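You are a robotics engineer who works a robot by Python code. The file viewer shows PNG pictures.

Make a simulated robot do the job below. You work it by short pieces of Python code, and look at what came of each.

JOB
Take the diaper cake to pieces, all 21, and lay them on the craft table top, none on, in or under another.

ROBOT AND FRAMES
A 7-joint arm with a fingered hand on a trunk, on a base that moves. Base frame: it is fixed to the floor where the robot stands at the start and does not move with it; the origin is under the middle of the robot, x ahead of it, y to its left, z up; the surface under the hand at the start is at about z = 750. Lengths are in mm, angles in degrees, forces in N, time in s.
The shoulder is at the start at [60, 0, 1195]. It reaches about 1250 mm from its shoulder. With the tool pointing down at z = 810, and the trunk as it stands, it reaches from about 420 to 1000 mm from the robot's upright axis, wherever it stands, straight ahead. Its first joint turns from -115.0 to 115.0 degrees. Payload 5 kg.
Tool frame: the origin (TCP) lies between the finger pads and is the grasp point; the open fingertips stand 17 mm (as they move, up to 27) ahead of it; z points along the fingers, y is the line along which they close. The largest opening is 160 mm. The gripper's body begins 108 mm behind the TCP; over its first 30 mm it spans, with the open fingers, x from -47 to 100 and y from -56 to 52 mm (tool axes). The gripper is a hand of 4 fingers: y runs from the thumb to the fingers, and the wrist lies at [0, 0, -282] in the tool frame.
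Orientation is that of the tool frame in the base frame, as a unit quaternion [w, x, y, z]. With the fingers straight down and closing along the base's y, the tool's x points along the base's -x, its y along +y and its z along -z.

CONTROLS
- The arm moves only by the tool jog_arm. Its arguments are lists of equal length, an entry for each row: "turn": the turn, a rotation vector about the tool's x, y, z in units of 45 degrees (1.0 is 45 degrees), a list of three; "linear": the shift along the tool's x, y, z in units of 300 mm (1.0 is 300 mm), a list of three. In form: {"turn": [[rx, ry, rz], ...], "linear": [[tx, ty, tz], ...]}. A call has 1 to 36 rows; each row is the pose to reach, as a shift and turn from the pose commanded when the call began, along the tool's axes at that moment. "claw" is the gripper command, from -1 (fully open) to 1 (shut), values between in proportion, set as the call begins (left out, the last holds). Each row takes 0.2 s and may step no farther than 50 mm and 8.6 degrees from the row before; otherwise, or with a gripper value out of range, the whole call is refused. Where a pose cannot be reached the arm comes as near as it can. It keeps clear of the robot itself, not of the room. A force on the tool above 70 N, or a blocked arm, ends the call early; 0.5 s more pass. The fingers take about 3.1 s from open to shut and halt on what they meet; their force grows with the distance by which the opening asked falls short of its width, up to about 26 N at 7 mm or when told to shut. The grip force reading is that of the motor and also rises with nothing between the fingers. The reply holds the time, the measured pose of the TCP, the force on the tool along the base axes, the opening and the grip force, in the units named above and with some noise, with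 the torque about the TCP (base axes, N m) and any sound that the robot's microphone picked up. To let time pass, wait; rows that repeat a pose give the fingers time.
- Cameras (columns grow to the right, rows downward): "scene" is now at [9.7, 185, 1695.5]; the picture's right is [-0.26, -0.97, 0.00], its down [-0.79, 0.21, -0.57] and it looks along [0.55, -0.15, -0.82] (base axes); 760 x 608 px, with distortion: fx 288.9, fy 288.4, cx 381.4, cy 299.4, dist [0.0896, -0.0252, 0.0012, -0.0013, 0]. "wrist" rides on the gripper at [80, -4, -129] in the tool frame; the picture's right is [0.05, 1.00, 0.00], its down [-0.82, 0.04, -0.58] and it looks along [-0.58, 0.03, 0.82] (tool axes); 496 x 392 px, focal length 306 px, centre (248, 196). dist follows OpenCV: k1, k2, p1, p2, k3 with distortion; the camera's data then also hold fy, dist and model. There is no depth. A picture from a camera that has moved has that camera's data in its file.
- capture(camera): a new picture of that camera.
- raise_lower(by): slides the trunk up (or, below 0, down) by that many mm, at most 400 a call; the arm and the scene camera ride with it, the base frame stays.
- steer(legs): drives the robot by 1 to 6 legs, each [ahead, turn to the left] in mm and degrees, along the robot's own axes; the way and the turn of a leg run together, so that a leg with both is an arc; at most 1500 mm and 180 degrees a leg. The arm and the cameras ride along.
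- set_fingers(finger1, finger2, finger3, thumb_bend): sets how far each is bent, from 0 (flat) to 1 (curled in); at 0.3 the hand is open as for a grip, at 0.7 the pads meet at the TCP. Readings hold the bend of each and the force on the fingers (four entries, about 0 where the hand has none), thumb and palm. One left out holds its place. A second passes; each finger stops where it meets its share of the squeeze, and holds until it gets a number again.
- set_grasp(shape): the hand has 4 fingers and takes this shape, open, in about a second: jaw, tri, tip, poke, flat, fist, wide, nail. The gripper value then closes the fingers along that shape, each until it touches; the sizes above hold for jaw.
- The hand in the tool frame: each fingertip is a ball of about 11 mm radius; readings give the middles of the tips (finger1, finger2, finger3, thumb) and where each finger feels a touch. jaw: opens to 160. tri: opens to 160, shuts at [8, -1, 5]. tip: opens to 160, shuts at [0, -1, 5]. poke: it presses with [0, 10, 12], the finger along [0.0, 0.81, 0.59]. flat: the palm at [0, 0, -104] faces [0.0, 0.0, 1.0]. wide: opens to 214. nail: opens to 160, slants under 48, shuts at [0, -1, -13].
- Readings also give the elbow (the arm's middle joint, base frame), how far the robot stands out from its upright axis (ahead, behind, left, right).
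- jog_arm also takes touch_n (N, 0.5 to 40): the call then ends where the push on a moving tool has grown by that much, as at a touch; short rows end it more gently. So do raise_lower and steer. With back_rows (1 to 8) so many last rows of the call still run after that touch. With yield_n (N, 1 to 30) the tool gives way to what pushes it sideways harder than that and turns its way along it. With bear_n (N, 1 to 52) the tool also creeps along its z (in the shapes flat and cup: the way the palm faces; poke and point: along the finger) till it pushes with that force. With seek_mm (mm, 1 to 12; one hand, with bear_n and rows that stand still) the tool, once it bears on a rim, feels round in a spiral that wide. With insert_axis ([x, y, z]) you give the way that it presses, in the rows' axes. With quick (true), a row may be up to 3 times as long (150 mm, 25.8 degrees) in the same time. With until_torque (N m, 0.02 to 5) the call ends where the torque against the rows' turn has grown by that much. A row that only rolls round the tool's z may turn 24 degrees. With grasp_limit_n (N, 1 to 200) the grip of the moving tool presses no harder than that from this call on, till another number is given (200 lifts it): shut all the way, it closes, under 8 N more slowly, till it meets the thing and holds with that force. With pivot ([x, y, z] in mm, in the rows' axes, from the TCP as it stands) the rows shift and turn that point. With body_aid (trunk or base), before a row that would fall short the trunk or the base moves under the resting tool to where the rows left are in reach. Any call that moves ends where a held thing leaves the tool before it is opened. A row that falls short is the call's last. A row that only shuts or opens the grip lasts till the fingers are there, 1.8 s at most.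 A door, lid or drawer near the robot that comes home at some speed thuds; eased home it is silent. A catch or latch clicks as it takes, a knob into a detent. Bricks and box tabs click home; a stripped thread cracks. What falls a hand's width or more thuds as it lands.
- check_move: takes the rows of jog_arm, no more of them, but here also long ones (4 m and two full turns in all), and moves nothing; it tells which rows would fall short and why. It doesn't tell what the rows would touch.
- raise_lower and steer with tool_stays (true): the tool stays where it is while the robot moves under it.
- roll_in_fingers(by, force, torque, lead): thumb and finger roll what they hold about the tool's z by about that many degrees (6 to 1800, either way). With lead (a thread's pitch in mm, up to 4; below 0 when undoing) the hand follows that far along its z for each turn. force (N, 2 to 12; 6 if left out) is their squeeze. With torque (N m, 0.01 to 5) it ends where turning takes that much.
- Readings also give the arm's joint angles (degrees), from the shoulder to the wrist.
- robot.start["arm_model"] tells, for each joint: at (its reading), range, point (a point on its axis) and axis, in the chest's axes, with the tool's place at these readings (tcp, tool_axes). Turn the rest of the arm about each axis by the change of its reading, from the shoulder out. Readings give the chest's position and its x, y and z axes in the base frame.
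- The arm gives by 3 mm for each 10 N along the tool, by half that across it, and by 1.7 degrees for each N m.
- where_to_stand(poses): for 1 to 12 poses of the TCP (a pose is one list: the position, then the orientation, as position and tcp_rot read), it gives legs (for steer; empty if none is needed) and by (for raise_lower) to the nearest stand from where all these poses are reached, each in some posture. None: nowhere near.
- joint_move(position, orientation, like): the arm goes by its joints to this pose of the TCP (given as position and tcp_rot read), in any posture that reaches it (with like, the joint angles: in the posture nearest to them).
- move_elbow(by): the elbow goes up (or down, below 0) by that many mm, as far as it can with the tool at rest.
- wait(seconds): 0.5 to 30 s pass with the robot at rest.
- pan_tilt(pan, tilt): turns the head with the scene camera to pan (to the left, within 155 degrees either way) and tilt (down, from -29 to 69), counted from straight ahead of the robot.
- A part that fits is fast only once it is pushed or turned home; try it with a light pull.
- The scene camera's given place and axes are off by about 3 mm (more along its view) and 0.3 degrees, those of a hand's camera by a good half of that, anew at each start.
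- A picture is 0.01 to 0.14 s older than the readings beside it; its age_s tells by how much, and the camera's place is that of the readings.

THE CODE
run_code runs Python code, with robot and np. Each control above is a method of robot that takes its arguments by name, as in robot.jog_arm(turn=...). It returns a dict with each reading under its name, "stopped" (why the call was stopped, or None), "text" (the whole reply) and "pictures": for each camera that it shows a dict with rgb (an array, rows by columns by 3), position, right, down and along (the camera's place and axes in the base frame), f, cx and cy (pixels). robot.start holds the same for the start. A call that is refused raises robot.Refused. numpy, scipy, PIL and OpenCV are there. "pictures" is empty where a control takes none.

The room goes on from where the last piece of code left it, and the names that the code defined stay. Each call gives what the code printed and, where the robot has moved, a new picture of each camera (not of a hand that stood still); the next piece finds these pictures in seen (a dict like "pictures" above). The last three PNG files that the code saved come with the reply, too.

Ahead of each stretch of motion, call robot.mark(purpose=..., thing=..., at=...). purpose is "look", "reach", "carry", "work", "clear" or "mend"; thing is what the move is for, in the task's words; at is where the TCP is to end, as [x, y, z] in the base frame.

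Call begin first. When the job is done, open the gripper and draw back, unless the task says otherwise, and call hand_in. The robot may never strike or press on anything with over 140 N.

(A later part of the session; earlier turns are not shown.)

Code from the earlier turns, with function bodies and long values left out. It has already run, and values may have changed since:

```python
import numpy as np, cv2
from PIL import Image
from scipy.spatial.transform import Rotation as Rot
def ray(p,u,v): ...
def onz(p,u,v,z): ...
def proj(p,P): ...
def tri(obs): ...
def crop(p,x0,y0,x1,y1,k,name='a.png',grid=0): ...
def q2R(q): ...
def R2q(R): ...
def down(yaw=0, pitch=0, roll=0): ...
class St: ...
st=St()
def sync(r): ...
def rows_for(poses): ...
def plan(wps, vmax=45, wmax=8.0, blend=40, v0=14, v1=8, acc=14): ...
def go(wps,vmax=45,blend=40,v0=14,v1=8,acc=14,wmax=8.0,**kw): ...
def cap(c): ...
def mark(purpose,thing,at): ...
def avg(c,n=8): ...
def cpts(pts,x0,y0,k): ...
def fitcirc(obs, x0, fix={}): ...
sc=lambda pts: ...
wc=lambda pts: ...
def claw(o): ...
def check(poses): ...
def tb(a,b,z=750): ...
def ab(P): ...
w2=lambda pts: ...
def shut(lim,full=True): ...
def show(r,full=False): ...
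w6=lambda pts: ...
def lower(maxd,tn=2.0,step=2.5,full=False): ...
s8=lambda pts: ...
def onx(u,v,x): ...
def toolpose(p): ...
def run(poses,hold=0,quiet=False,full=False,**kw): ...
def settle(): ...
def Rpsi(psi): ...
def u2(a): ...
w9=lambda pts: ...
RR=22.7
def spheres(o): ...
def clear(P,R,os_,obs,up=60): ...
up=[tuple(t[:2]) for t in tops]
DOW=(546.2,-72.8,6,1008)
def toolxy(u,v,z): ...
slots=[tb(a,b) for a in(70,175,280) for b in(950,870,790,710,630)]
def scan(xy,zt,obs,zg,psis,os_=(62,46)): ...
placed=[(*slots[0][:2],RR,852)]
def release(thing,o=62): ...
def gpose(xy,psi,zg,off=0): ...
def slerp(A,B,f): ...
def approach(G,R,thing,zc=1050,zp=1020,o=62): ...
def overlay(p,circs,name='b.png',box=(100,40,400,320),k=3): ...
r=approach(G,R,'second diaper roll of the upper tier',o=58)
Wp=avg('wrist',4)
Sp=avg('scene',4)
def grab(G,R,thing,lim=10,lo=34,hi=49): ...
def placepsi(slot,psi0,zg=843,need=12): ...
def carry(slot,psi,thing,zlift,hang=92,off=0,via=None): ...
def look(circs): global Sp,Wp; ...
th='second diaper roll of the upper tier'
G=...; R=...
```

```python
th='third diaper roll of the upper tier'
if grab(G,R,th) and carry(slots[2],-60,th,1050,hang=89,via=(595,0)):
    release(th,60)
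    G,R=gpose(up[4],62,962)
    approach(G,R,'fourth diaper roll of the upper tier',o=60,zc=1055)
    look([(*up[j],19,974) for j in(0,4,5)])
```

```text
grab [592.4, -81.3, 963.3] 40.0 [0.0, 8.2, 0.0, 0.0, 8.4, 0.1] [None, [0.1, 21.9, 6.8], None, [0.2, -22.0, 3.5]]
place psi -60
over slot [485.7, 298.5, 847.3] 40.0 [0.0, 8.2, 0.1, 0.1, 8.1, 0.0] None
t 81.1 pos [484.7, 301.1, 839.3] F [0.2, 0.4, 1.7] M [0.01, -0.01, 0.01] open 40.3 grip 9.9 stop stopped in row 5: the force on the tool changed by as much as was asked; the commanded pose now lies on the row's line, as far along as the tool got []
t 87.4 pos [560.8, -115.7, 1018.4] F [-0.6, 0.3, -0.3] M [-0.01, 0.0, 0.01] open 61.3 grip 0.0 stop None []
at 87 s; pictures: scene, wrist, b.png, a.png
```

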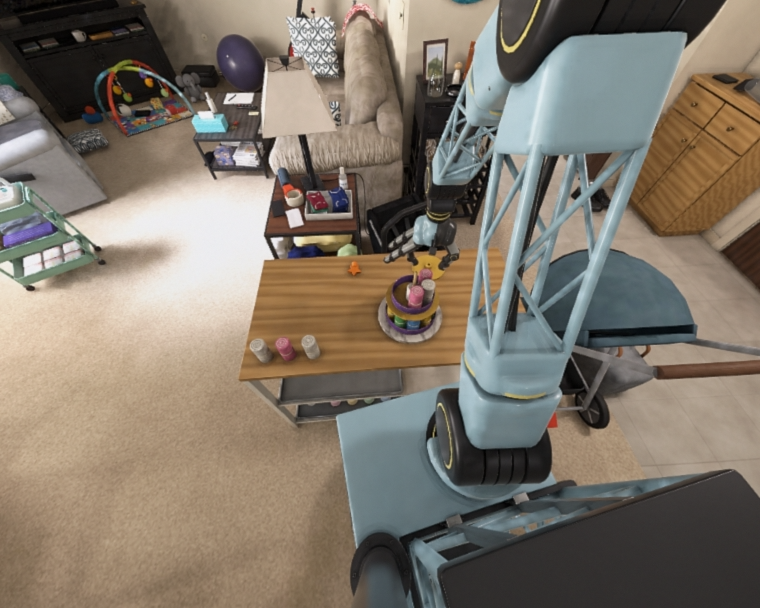

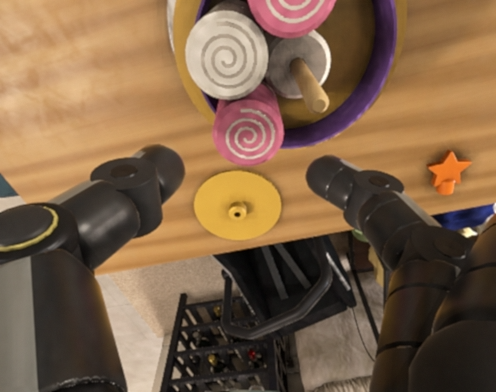

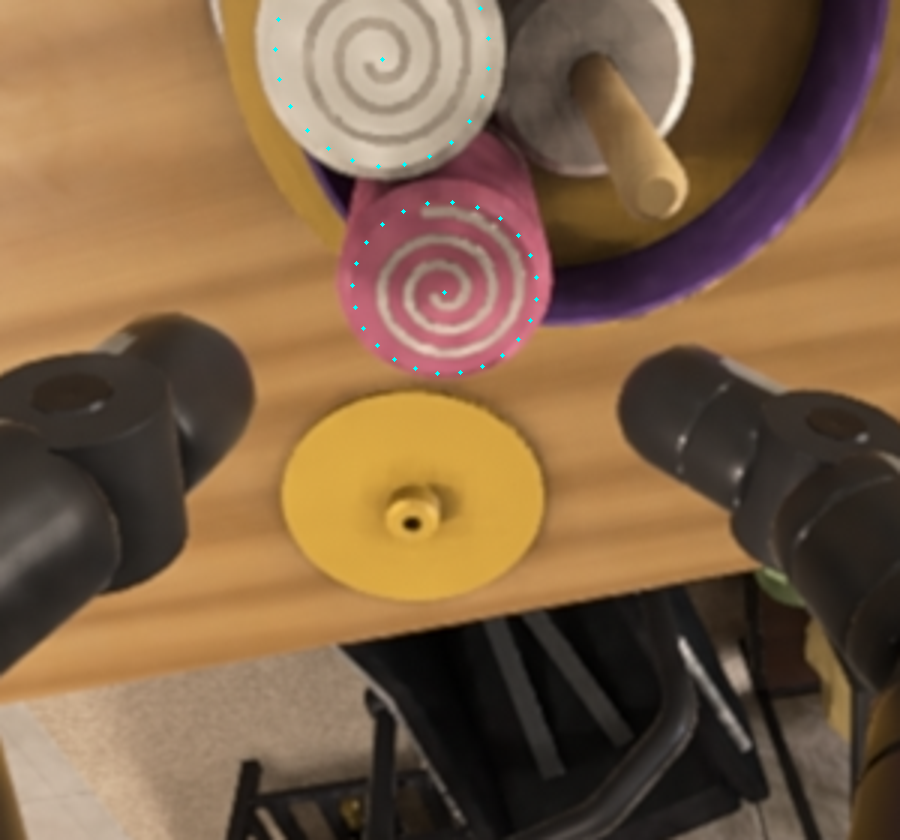

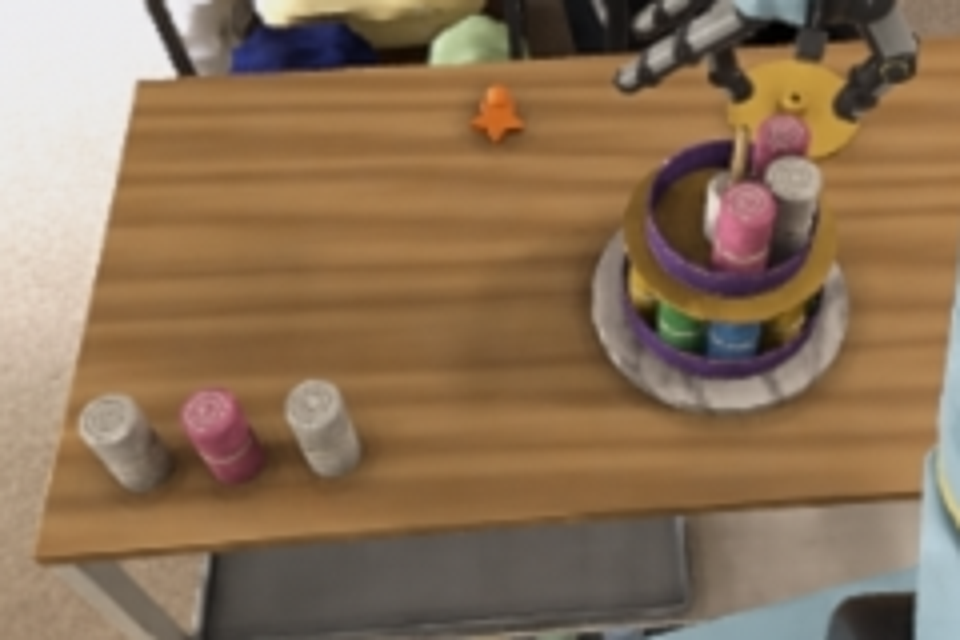

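```python
th='fourth diaper roll of the upper tier'
if grab(G,R,th) and carry(slots[3],62,th,1125,hang=89,via=(535,-5)):
    release(th,60)
    G,R=gpose(up[5],3,962)
    approach(G,R,'fifth diaper roll of the upper tier',o=60,zc=1060)
    look([(*up[j],19,974) for j in(0,5)])
```

```text
grab [561.5, -115.2, 960.7] 38.8 [0.0, 8.8, 0.0, 0.1, 8.8, 0.0] [None, [-0.7, 21.4, 6.2], None, [0.7, -21.9, 4.2]]
place psi 27
over slot [472.5, 221.2, 845.8] 39.0 [0.0, 8.6, 0.1, 0.0, 8.6, 0.0] None
t 96.8 pos [473.0, 220.6, 838.2] F [0.4, 0.7, -0.6] M [-0.01, 0.04, -0.04] open 38.9 grip 10.3 stop stopped in row 5: the force on the tool changed by as much as was asked; the commanded pose now lies on the row's line, as far along as the tool got []
t 101.9 pos [515.5, -107.1, 1021.6] F [0.1, 1.1, -0.2] M [0.01, -0.04, -0.02] open 59.3 grip 0.1 stop None []
at 102 s; pictures: scene, wrist, b.png, a.png
```

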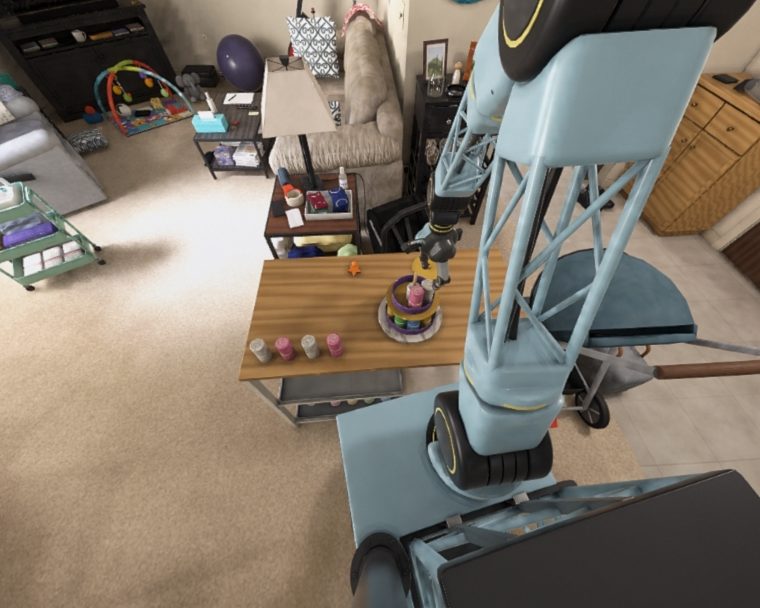

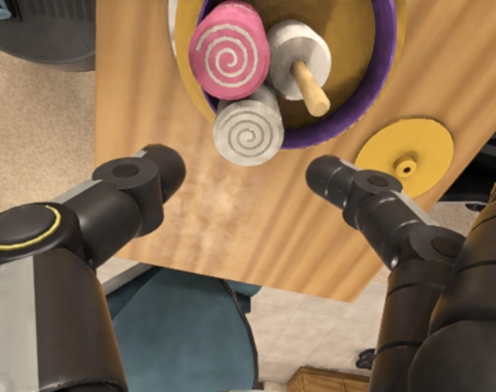

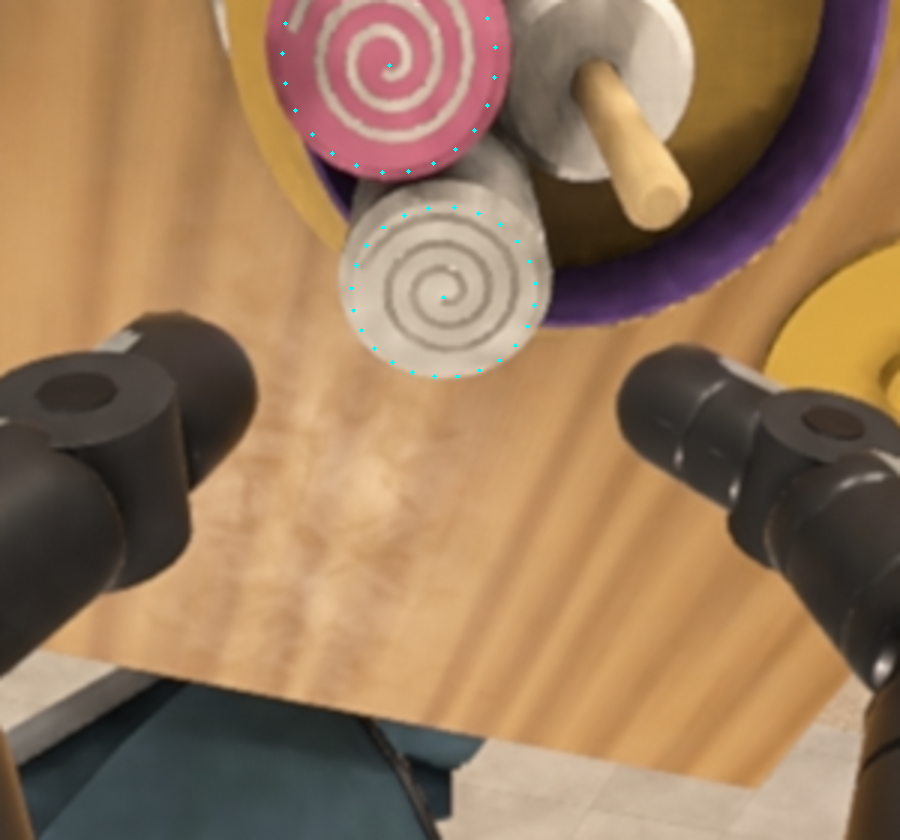

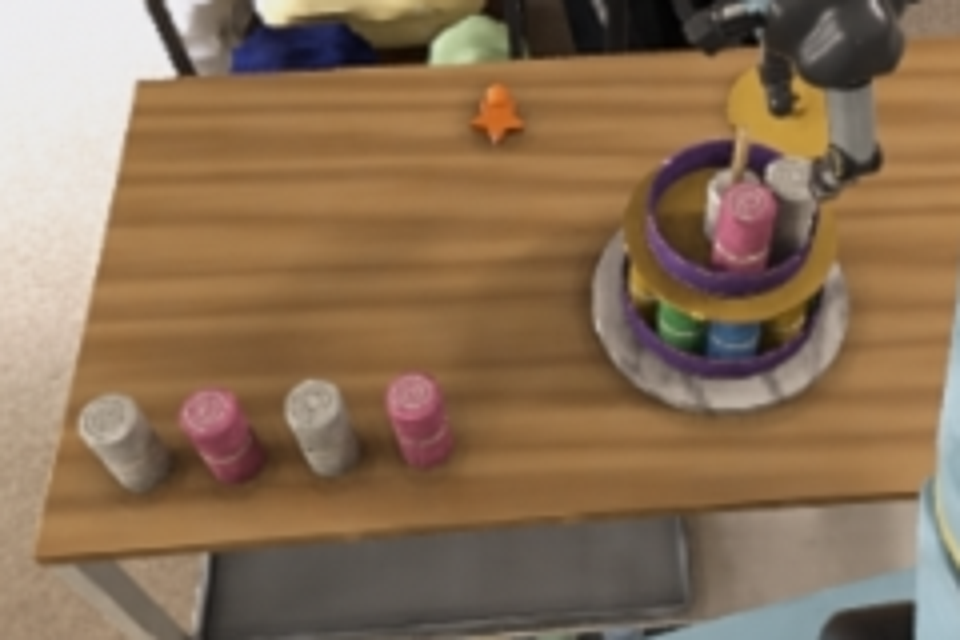

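```python
th='fifth diaper roll of the upper tier'
if grab(G,R,th) and carry(slots[4],3,th,1108,hang=89,via=(488,0)):
    release(th,60)
    G,R=gpose(up[0],45,962)
    approach(G,R,'sixth diaper roll of the upper tier',o=60,zc=1045)
    look([(*up[j],19,974) for j in(0,)])
```

```text
grab [517.4, -106.2, 962.8] 39.3 [0.1, 8.5, 0.0, 0.1, 8.6, 0.1] [None, [-1.5, 21.9, 5.8], None, [0.5, -22.2, 4.3]]
place psi 3
over slot [455.3, 143.2, 846.1] 39.3 [0.0, 8.4, 0.1, 0.0, 8.6, 0.1] None
t 110.5 pos [453.8, 142.9, 838.3] F [-0.4, 0.6, 0.8] M [-0.01, 0.06, 0.03] open 39.4 grip 10.0 stop stopped in row 5: the force on the tool changed by as much as was asked; the commanded pose now lies on the row's line, as far along as the tool got []
t 115.0 pos [504.1, -63.0, 1021.4] F [-0.3, 0.3, -0.7] M [-0.01, 0.01, 0.0] open 59.7 grip 0.0 stop None []
at 115 s; pictures: scene, wrist, b.png, a.png
```

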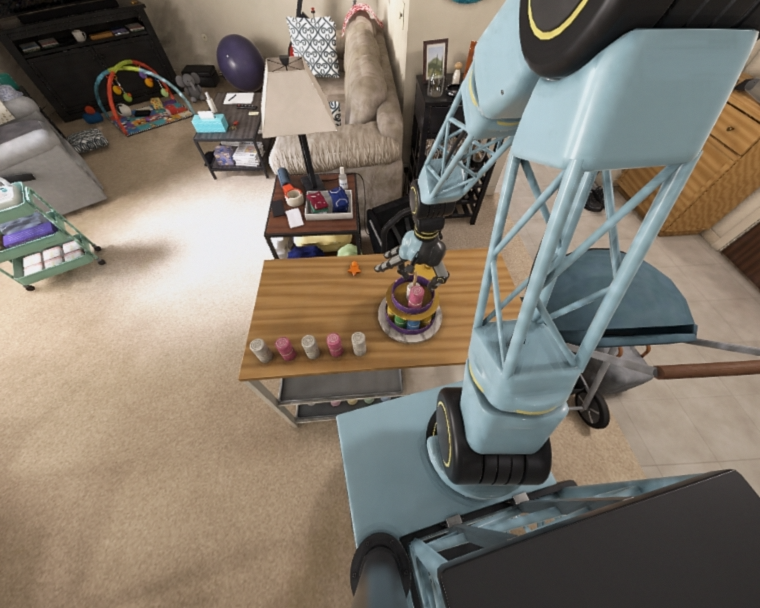

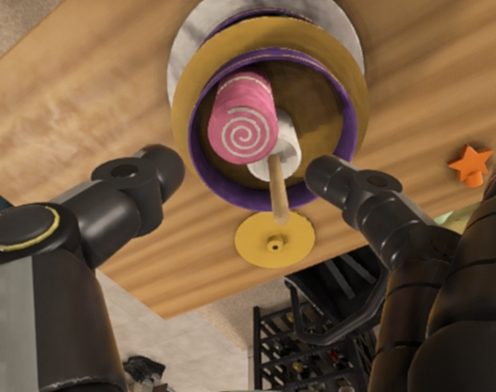

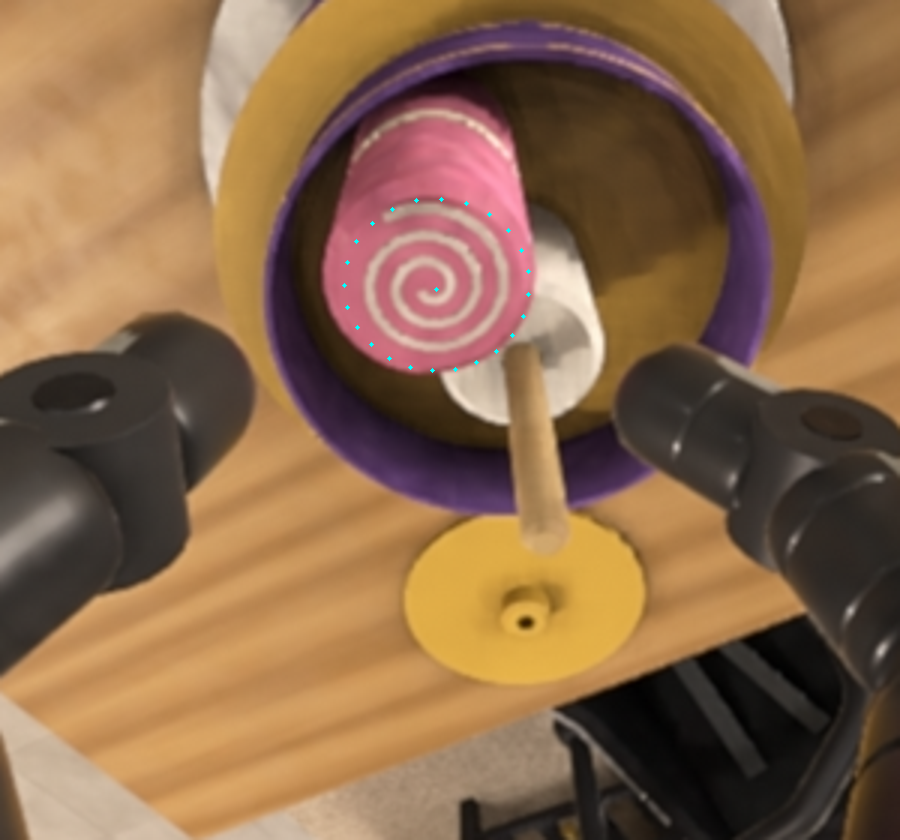

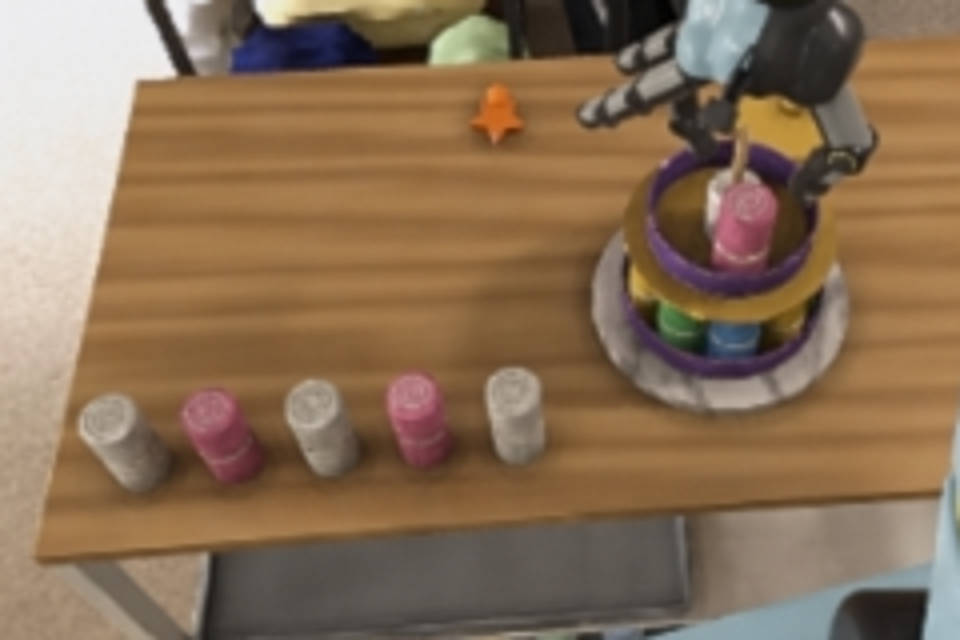

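```python
W12=Wp
th='sixth diaper roll of the upper tier'
if grab(G,R,th) and carry(slots[5],45,th,1045,hang=89):
    release(th,60)
    S13=avg('scene',12);crop(S13,375,255,450,345,13,'a.png')
crop(W12,160,20,380,240,5,'b.png')
```

```text
grab [502.2, -63.4, 961.9] 39.1 [0.0, 8.9, 0.0, 0.1, 8.8, 0.0] [None, [0.5, 21.2, 6.2], None, [-1.2, -22.0, 4.4]]
place psi 45
over slot [619.4, 439.1, 848.8] 38.7 [0.0, 8.7, 0.0, 0.1, 8.8, 0.1] None
t 124.5 pos [619.9, 439.8, 839.4] F [0.9, -0.2, 0.0] M [-0.03, 0.03, 0.02] open 38.7 grip 10.2 stop stopped in row 5: the force on the tool changed by as much as was asked; the commanded pose now lies on the row's line, as far along as the tool got []
at 126 s; pictures: scene, wrist, a.png, b.png
```

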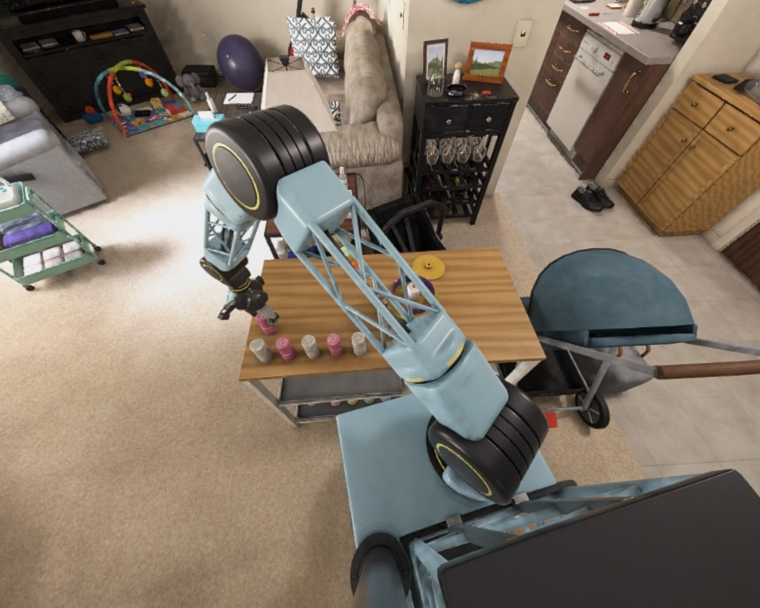

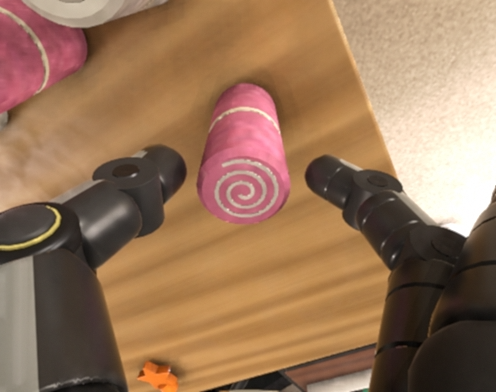

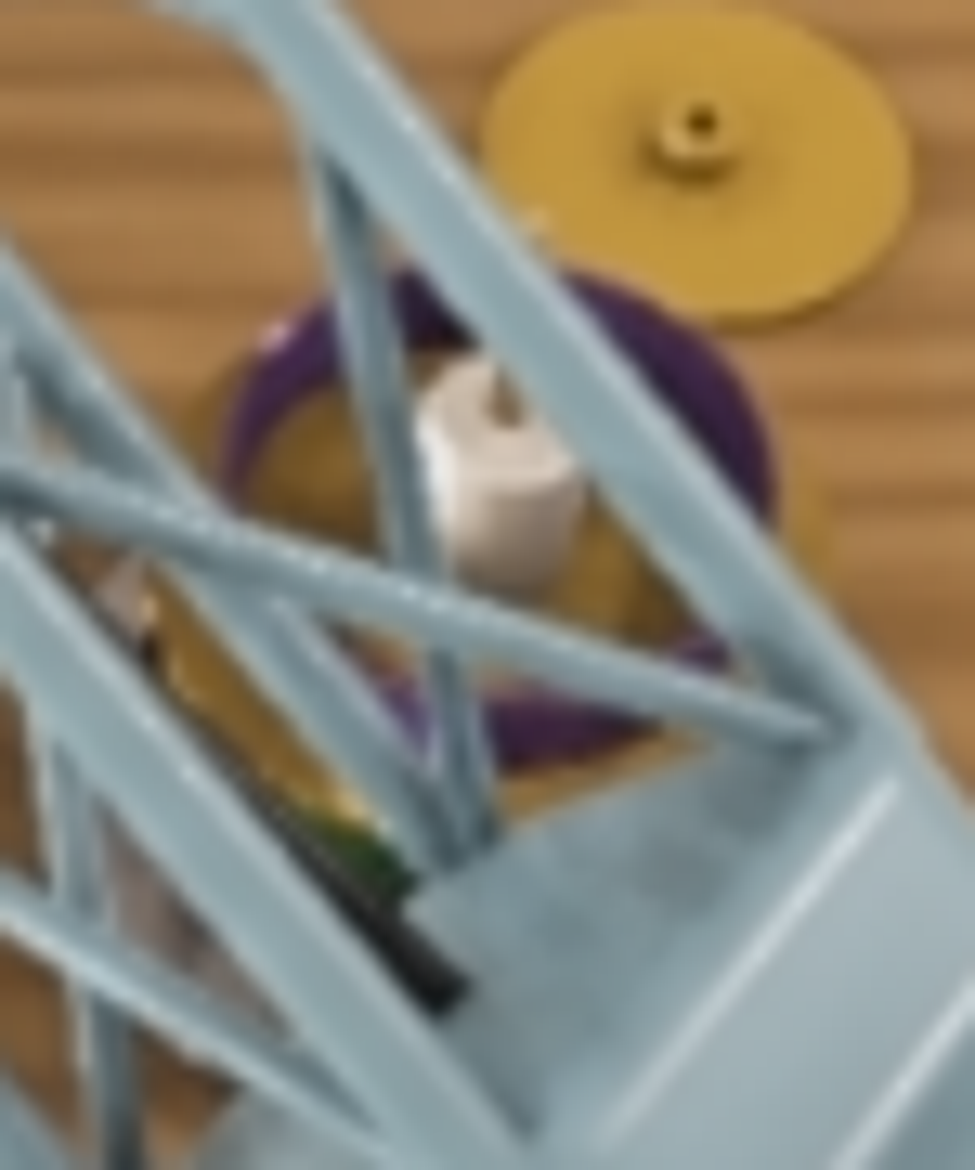

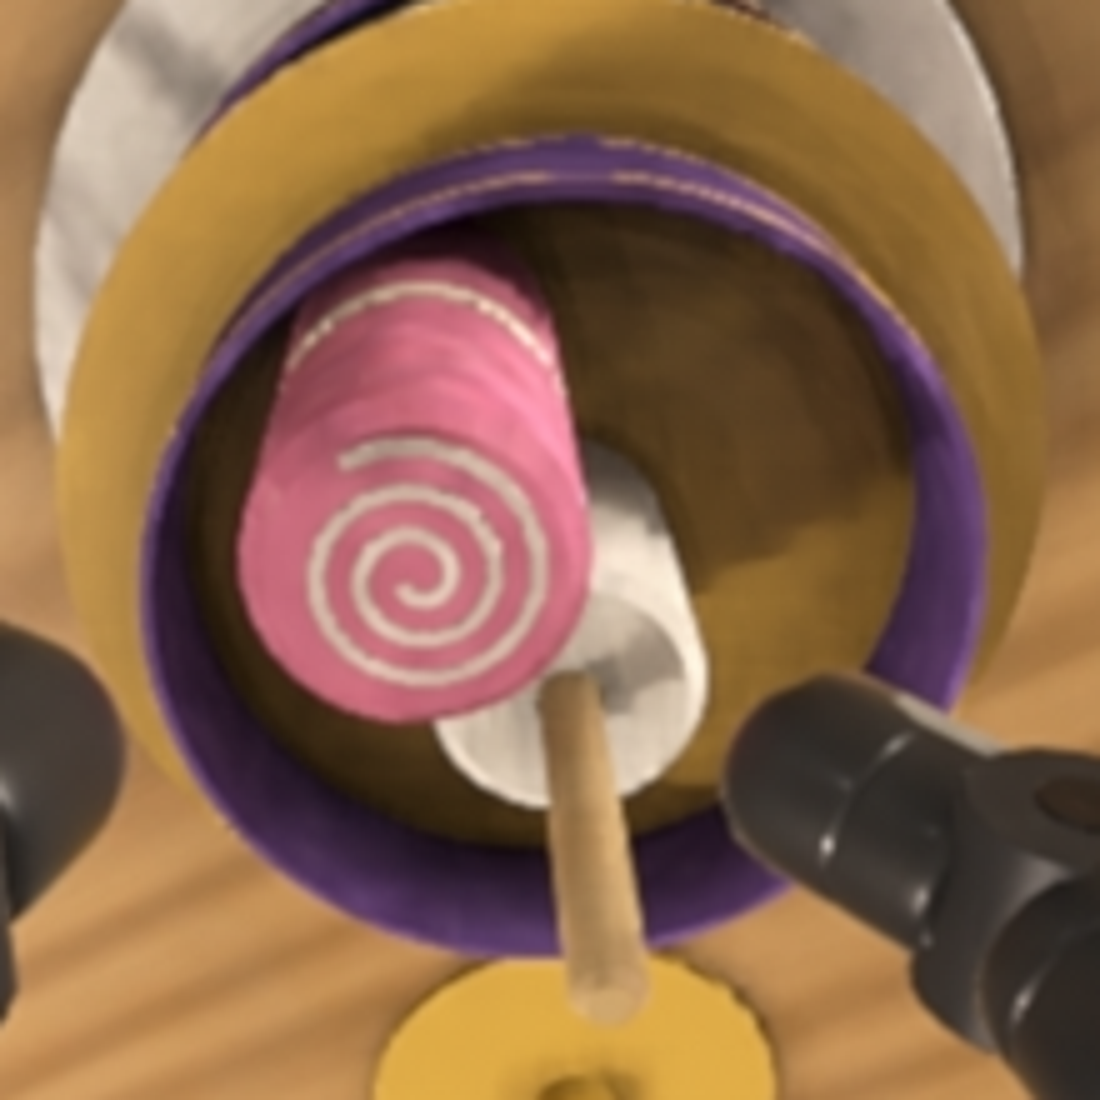

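```python
w12=lambda pts:cpts(pts,160,20,5)
for z in (915,920,925,930,935): print(z,'core top',fitcirc([(W12,w12([(709,680),(555,808),(437,728),(660,775),(480,785)]))],[546,-72,z,22],{2:z}))
for z in (865,870,875): print(z,'ring inner bottom',fitcirc([(W12,w12([(916,490),(500,846),(186,540),(300,765),(868,660),(680,815)]))],[546,-72,z,70],{2:z}),'outer bottom',fitcirc([(W12,w12([(580,134),(400,175),(750,182)]))],[546,-72,z,70],{2:z})[0],'disc',fitcirc([(W12,w12([(55,490),(1045,430),(200,145),(880,90),(985,670),(170,775)]))],[546,-72,z,95],{2:z})[0])
for z in (895,900,905,910): print(z,'ring top',fitcirc([(W12,w12([(988,540),(520,957),(138,600),(250,850),(760,900),(955,700)]))],[546,-72,z,70],{2:z}))
print(tri([(W12,*w12([(572,692)])[0]),(S13,*cpts([(503,418)],375,255,13)[0])]))
```

```text
915 core top (array([552.5, -77.2, 915. ,  24.1]), np.float64(0.12))
920 core top (array([550.2, -75.7, 920. ,  23.5]), np.float64(0.12))
925 core top (array([547.9, -74.3, 925. ,  23. ]), np.float64(0.11))
930 core top (array([545.6, -72.9, 930. ,  22.5]), np.float64(0.11))
935 core top (array([543.3, -71.4, 935. ,  22. ]), np.float64(0.11))
865 ring inner bottom (array([547.6, -74.2, 865. ,  71.6]), np.float64(0.43)) outer bottom [544.3 -70.  865.   68.7] disc [547.8 -74.3 865.   95.9]
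870 ring inner bottom (array([545.7, -73.1, 870. ,  70.3]), np.float64(0.42)) outer bottom [542.5 -68.9 870.   67.5] disc [546.  -73.1 870.   94.2]
875 ring inner bottom (array([543.9, -72. , 875. ,  69.1]), np.float64(0.42)) outer bottom [540.8 -67.9 875.   66.3] disc [544.1 -72.  875.   92.5]
895 ring top (array([549.9, -75.9, 895. ,  76.7]), np.float64(0.48))
900 ring top (array([547.9, -74.7, 900. ,  75.2]), np.float64(0.47))
905 ring top (array([545.8, -73.4, 905. ,  73.7]), np.float64(0.47))
910 ring top (array([543.7, -72.1, 910. ,  72.2]), np.float64(0.46))
(array([545.3, -70. , 932. ]), [array([ 2.1, -1.3]), array([ 0.6, -0.1])])
at 126 s; pictures: none, as the robot has not moved
```

```python
C=np.array([546.0,-73.0]);DOW=(546,-73,6,1008)
G,R=gpose(C,45,921)
approach(G,R,'middle board of the cake',o=64,zc=1055,zp=975)
look([(*C,22.5,930),(*C,73.5,905),(*C,94.2,870)])
crop(Wp,130,40,370,280,4,'c.png')
```

```text
t 130.3 pos [545.2, -72.9, 973.5] F [0.0, 0.5, -0.1] M [-0.02, -0.02, -0.03] open 63.6 grip 0.0 stop None []
at 130 s; pictures: scene, wrist, b.png, a.png, c.png
```

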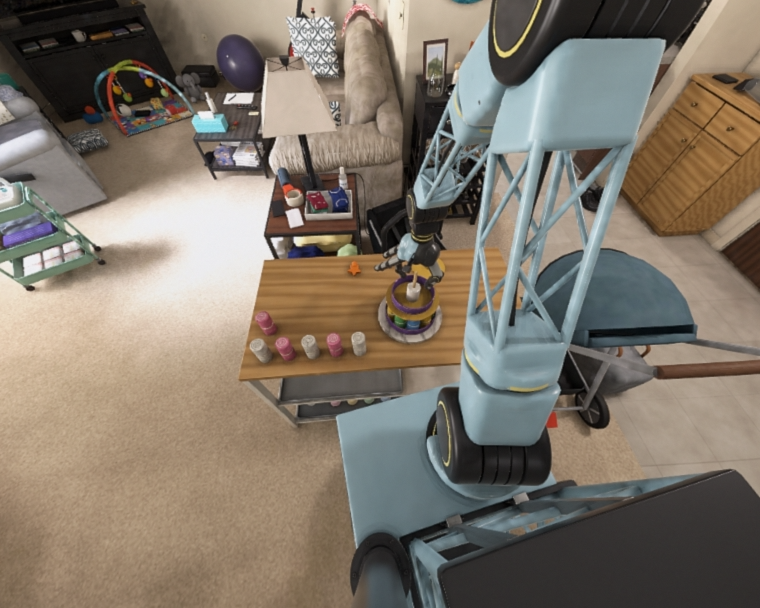

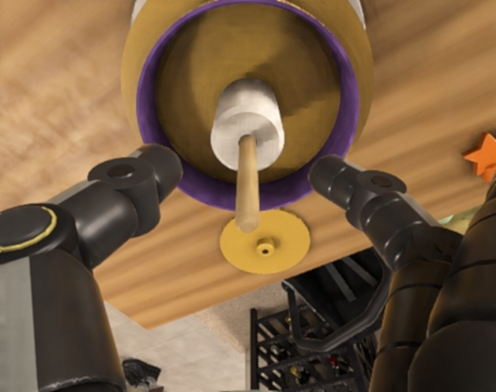

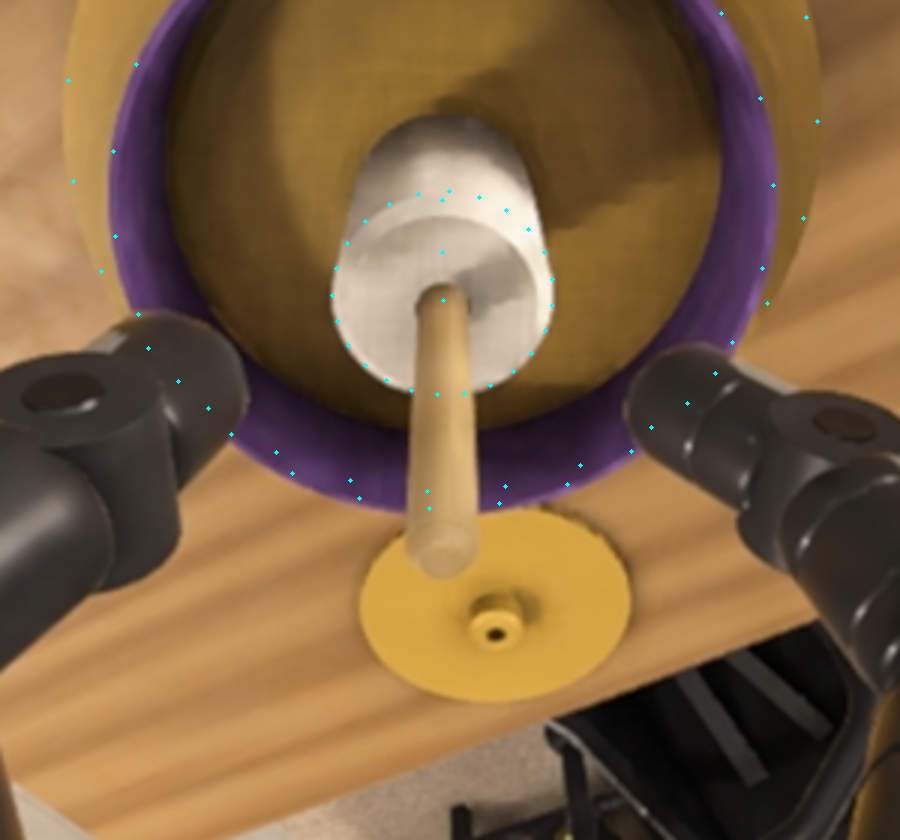

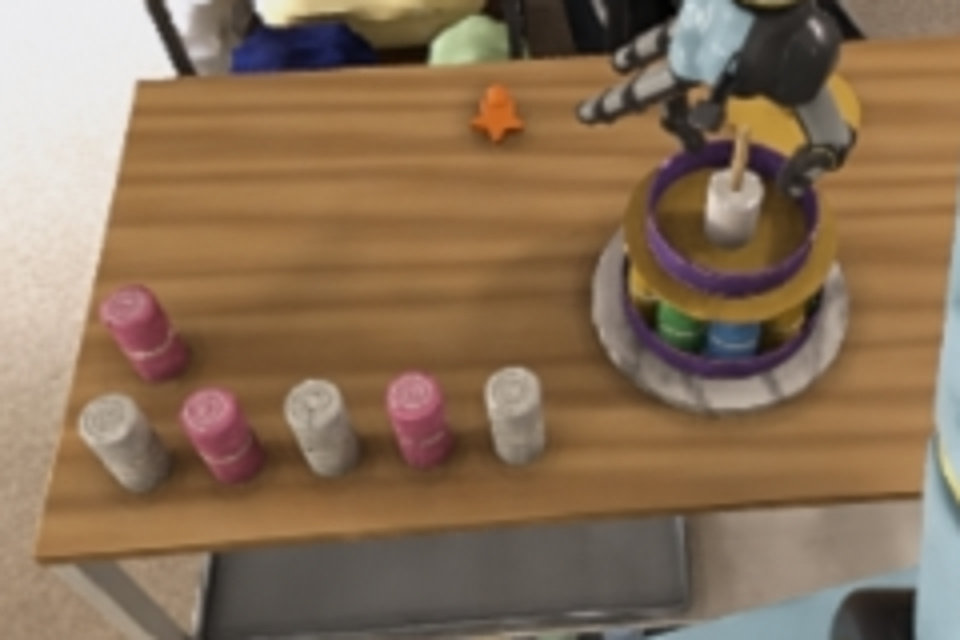

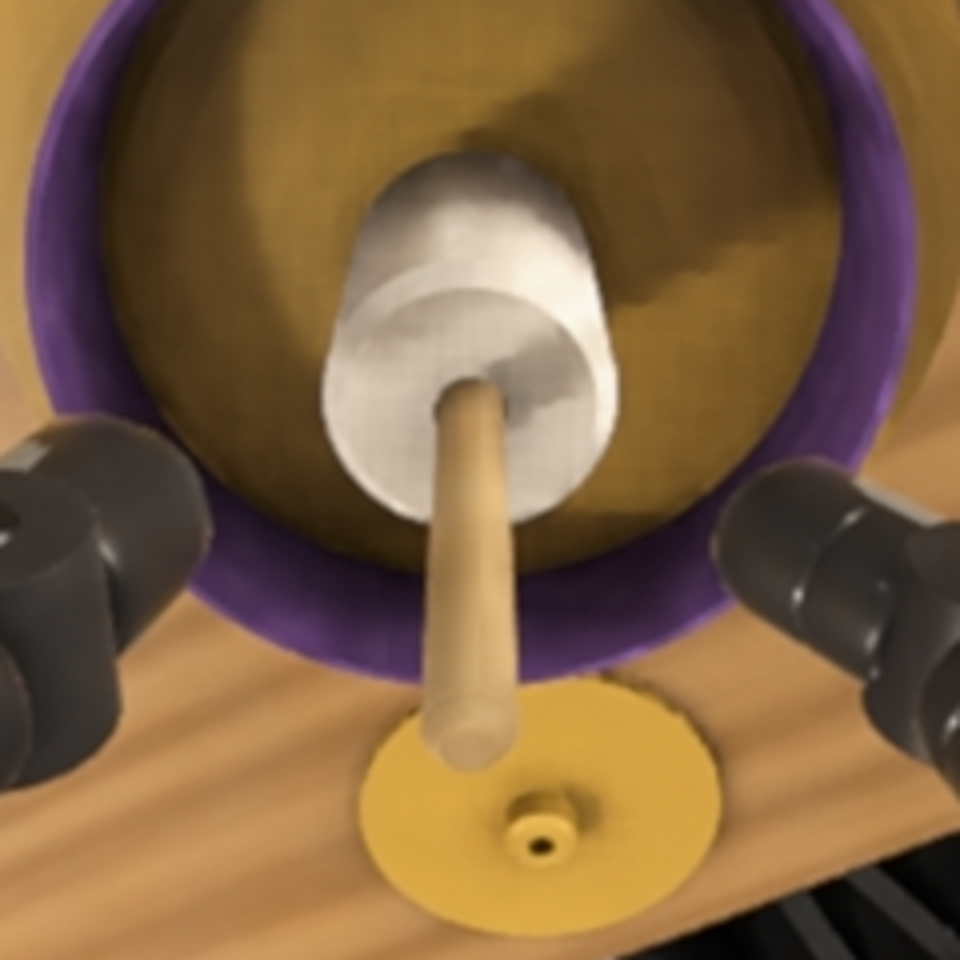

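```python
ok=grab(G,R,'middle board of the cake',lim=14)
if ok:
    mark('carry','middle board of the cake',tb(370,125,805))
    r=go([(st.p+[0,0,25],None)],vmax=6,v0=3,v1=5,acc=2,full=True)
    Sp=avg('scene',8);crop(Sp,370,255,455,345,12,'a.png')
```

```text
grab [546.4, -73.1, 921.4] 39.0 [0.0, 11.9, 0.0, 0.0, 12.0, 0.0] [None, [0.6, 21.8, 6.0], None, [-2.3, -21.7, 4.1]]
t 135.0 pos [546.0, -71.4, 945.9] F [0.0, 0.4, -1.0] M [0.0, -0.01, -0.02] open 39.0 grip 14.3 stop None []
   bend [0.18, 0.61, 0.23, 0.6]
   finger forces [0.1, 12.1, 0.1, 0.0, 11.9, 0.1]
   fingertips [[30.2, 103.1, 2.6], [-0.1, 28.6, 6.0], [-30.5, 99.1, 2.2], [0.3, -32.1, 2.9]]
   touch [None, [1.0, 21.3, 4.7], None, [-2.0, -21.8, 3.1]]
   joint angles [14.0, 25.5, 6.5, 129.2, -6.8, 25.3, -47.0]
at 135 s; pictures: scene, wrist, a.png
```

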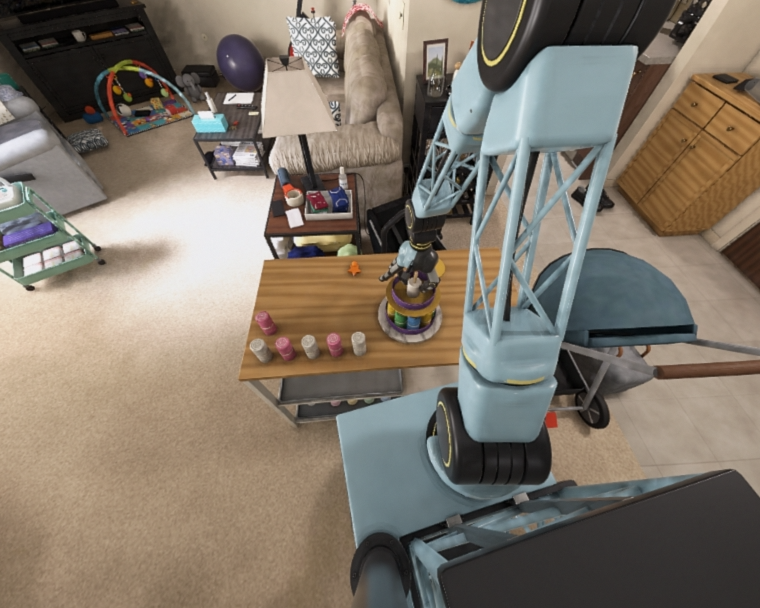

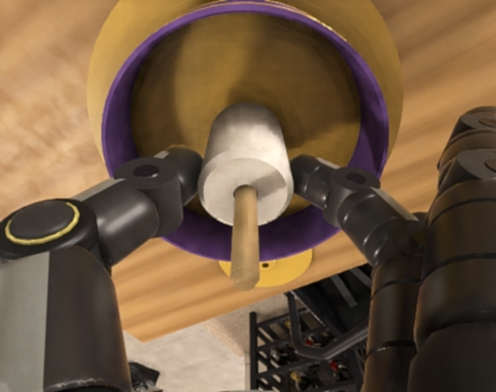

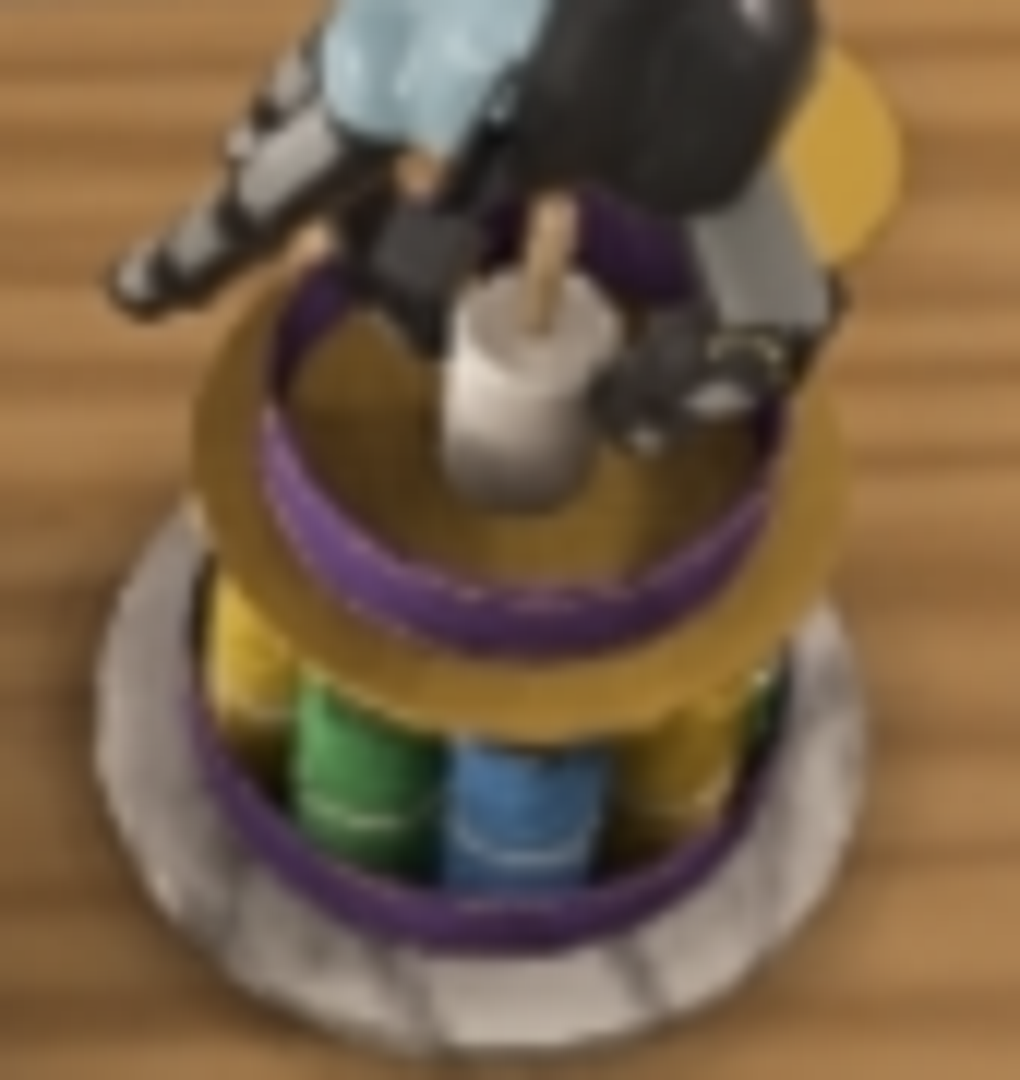

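```python
r=go([(st.p+[0,0,145],None)],vmax=14,v0=6,v1=10,acc=4,full=True)
Sp=avg('scene',8);crop(Sp,370,235,455,345,10,'a.png')
```

```text
t 137.8 pos [544.7, -72.2, 1090.7] F [0.1, 0.2, -1.1] M [-0.02, 0.02, 0.02] open 39.0 grip 14.1 stop None []
   bend [0.18, 0.61, 0.23, 0.6]
   finger forces [0.0, 12.0, 0.0, 0.0, 12.1, 0.1]
   fingertips [[30.2, 103.1, 2.6], [-0.1, 28.6, 6.0], [-30.5, 99.1, 2.2], [0.3, -32.1, 2.9]]
   touch [None, [0.7, 20.7, 5.9], None, [-2.0, -21.9, 3.8]]
   joint angles [16.6, 11.3, 9.0, 125.0, -2.7, 43.6, -50.8]
at 138 s; pictures: scene, wrist, a.png
```

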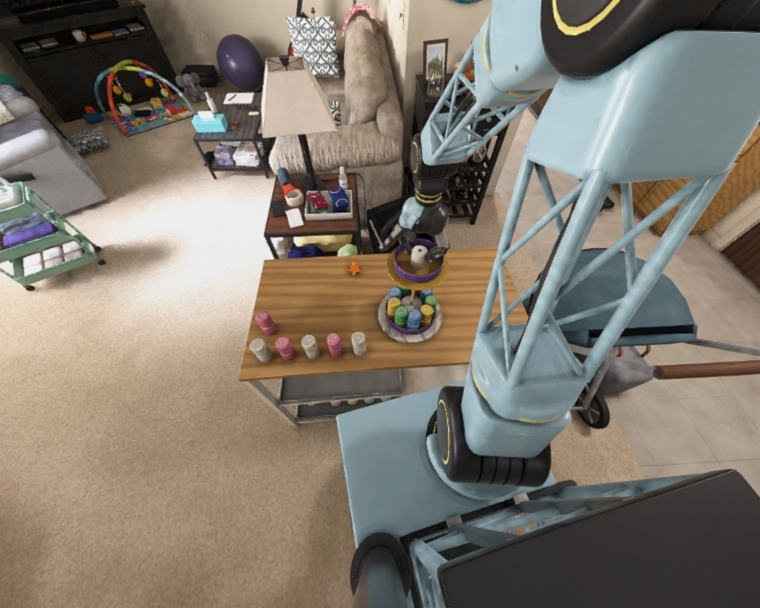

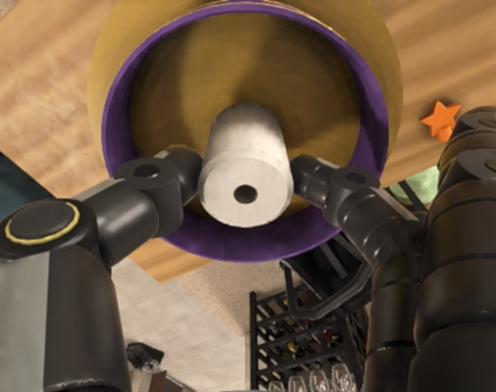

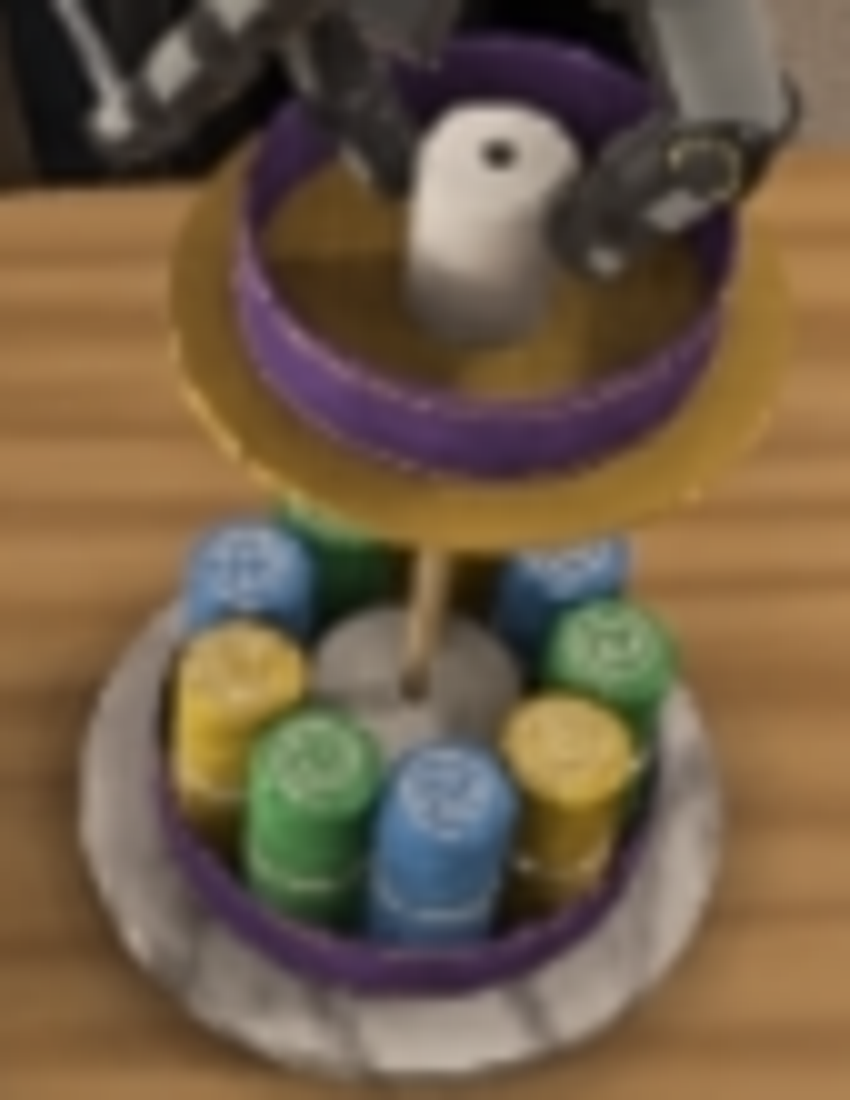

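```python
MD=tb(370,125)[:2]
P,Rp=gpose(MD,45,814)
r=go([(np.r_[st.p[:2]+(P[:2]-st.p[:2])*0.6,1085],Rp),(np.r_[P[:2],900],Rp),(P,Rp)],vmax=36,blend=70,v0=6,v1=6,acc=8)
r=lower(20,2.5,3,True)
Wq=avg('wrist',4);overlay(Wq,[(*MD,22.5,814),(*MD,73.5,789),(*MD,94.2,754)],box=(50,0,450,300),k=3)
S14=avg('scene',12);crop(S14,370,255,455,345,12,'a.png')
```

```text
t 142.1 pos [657.1, -410.3, 816.2] F [-0.3, 0.7, -1.4] M [-0.04, 0.04, -0.01] open 39.0 grip 14.1 stop None []
t 143.9 pos [656.6, -407.9, 802.0] F [-0.5, -0.7, -0.8] M [0.0, 0.0, 0.02] open 39.4 grip 13.5 stop stopped in row 7: the force on the tool changed by as much as was asked; the commanded pose now lies on the row's line, as far along as the tool got []
   bend [0.18, 0.61, 0.23, 0.6]
   finger forces [0.0, 13.4, 0.1, 0.0, 13.4, 0.0]
   fingertips [[30.2, 103.1, 2.6], [-0.1, 28.6, 6.0], [-30.5, 99.1, 2.2], [0.3, -32.1, 2.9]]
   touch [None, [0.5, 20.6, 5.7], None, [-2.6, -21.7, 4.0]]
   joint angles [36.4, 54.8, 2.8, 92.1, -4.2, 33.0, -76.3]
at 144 s; pictures: scene, wrist, b.png, a.png
```

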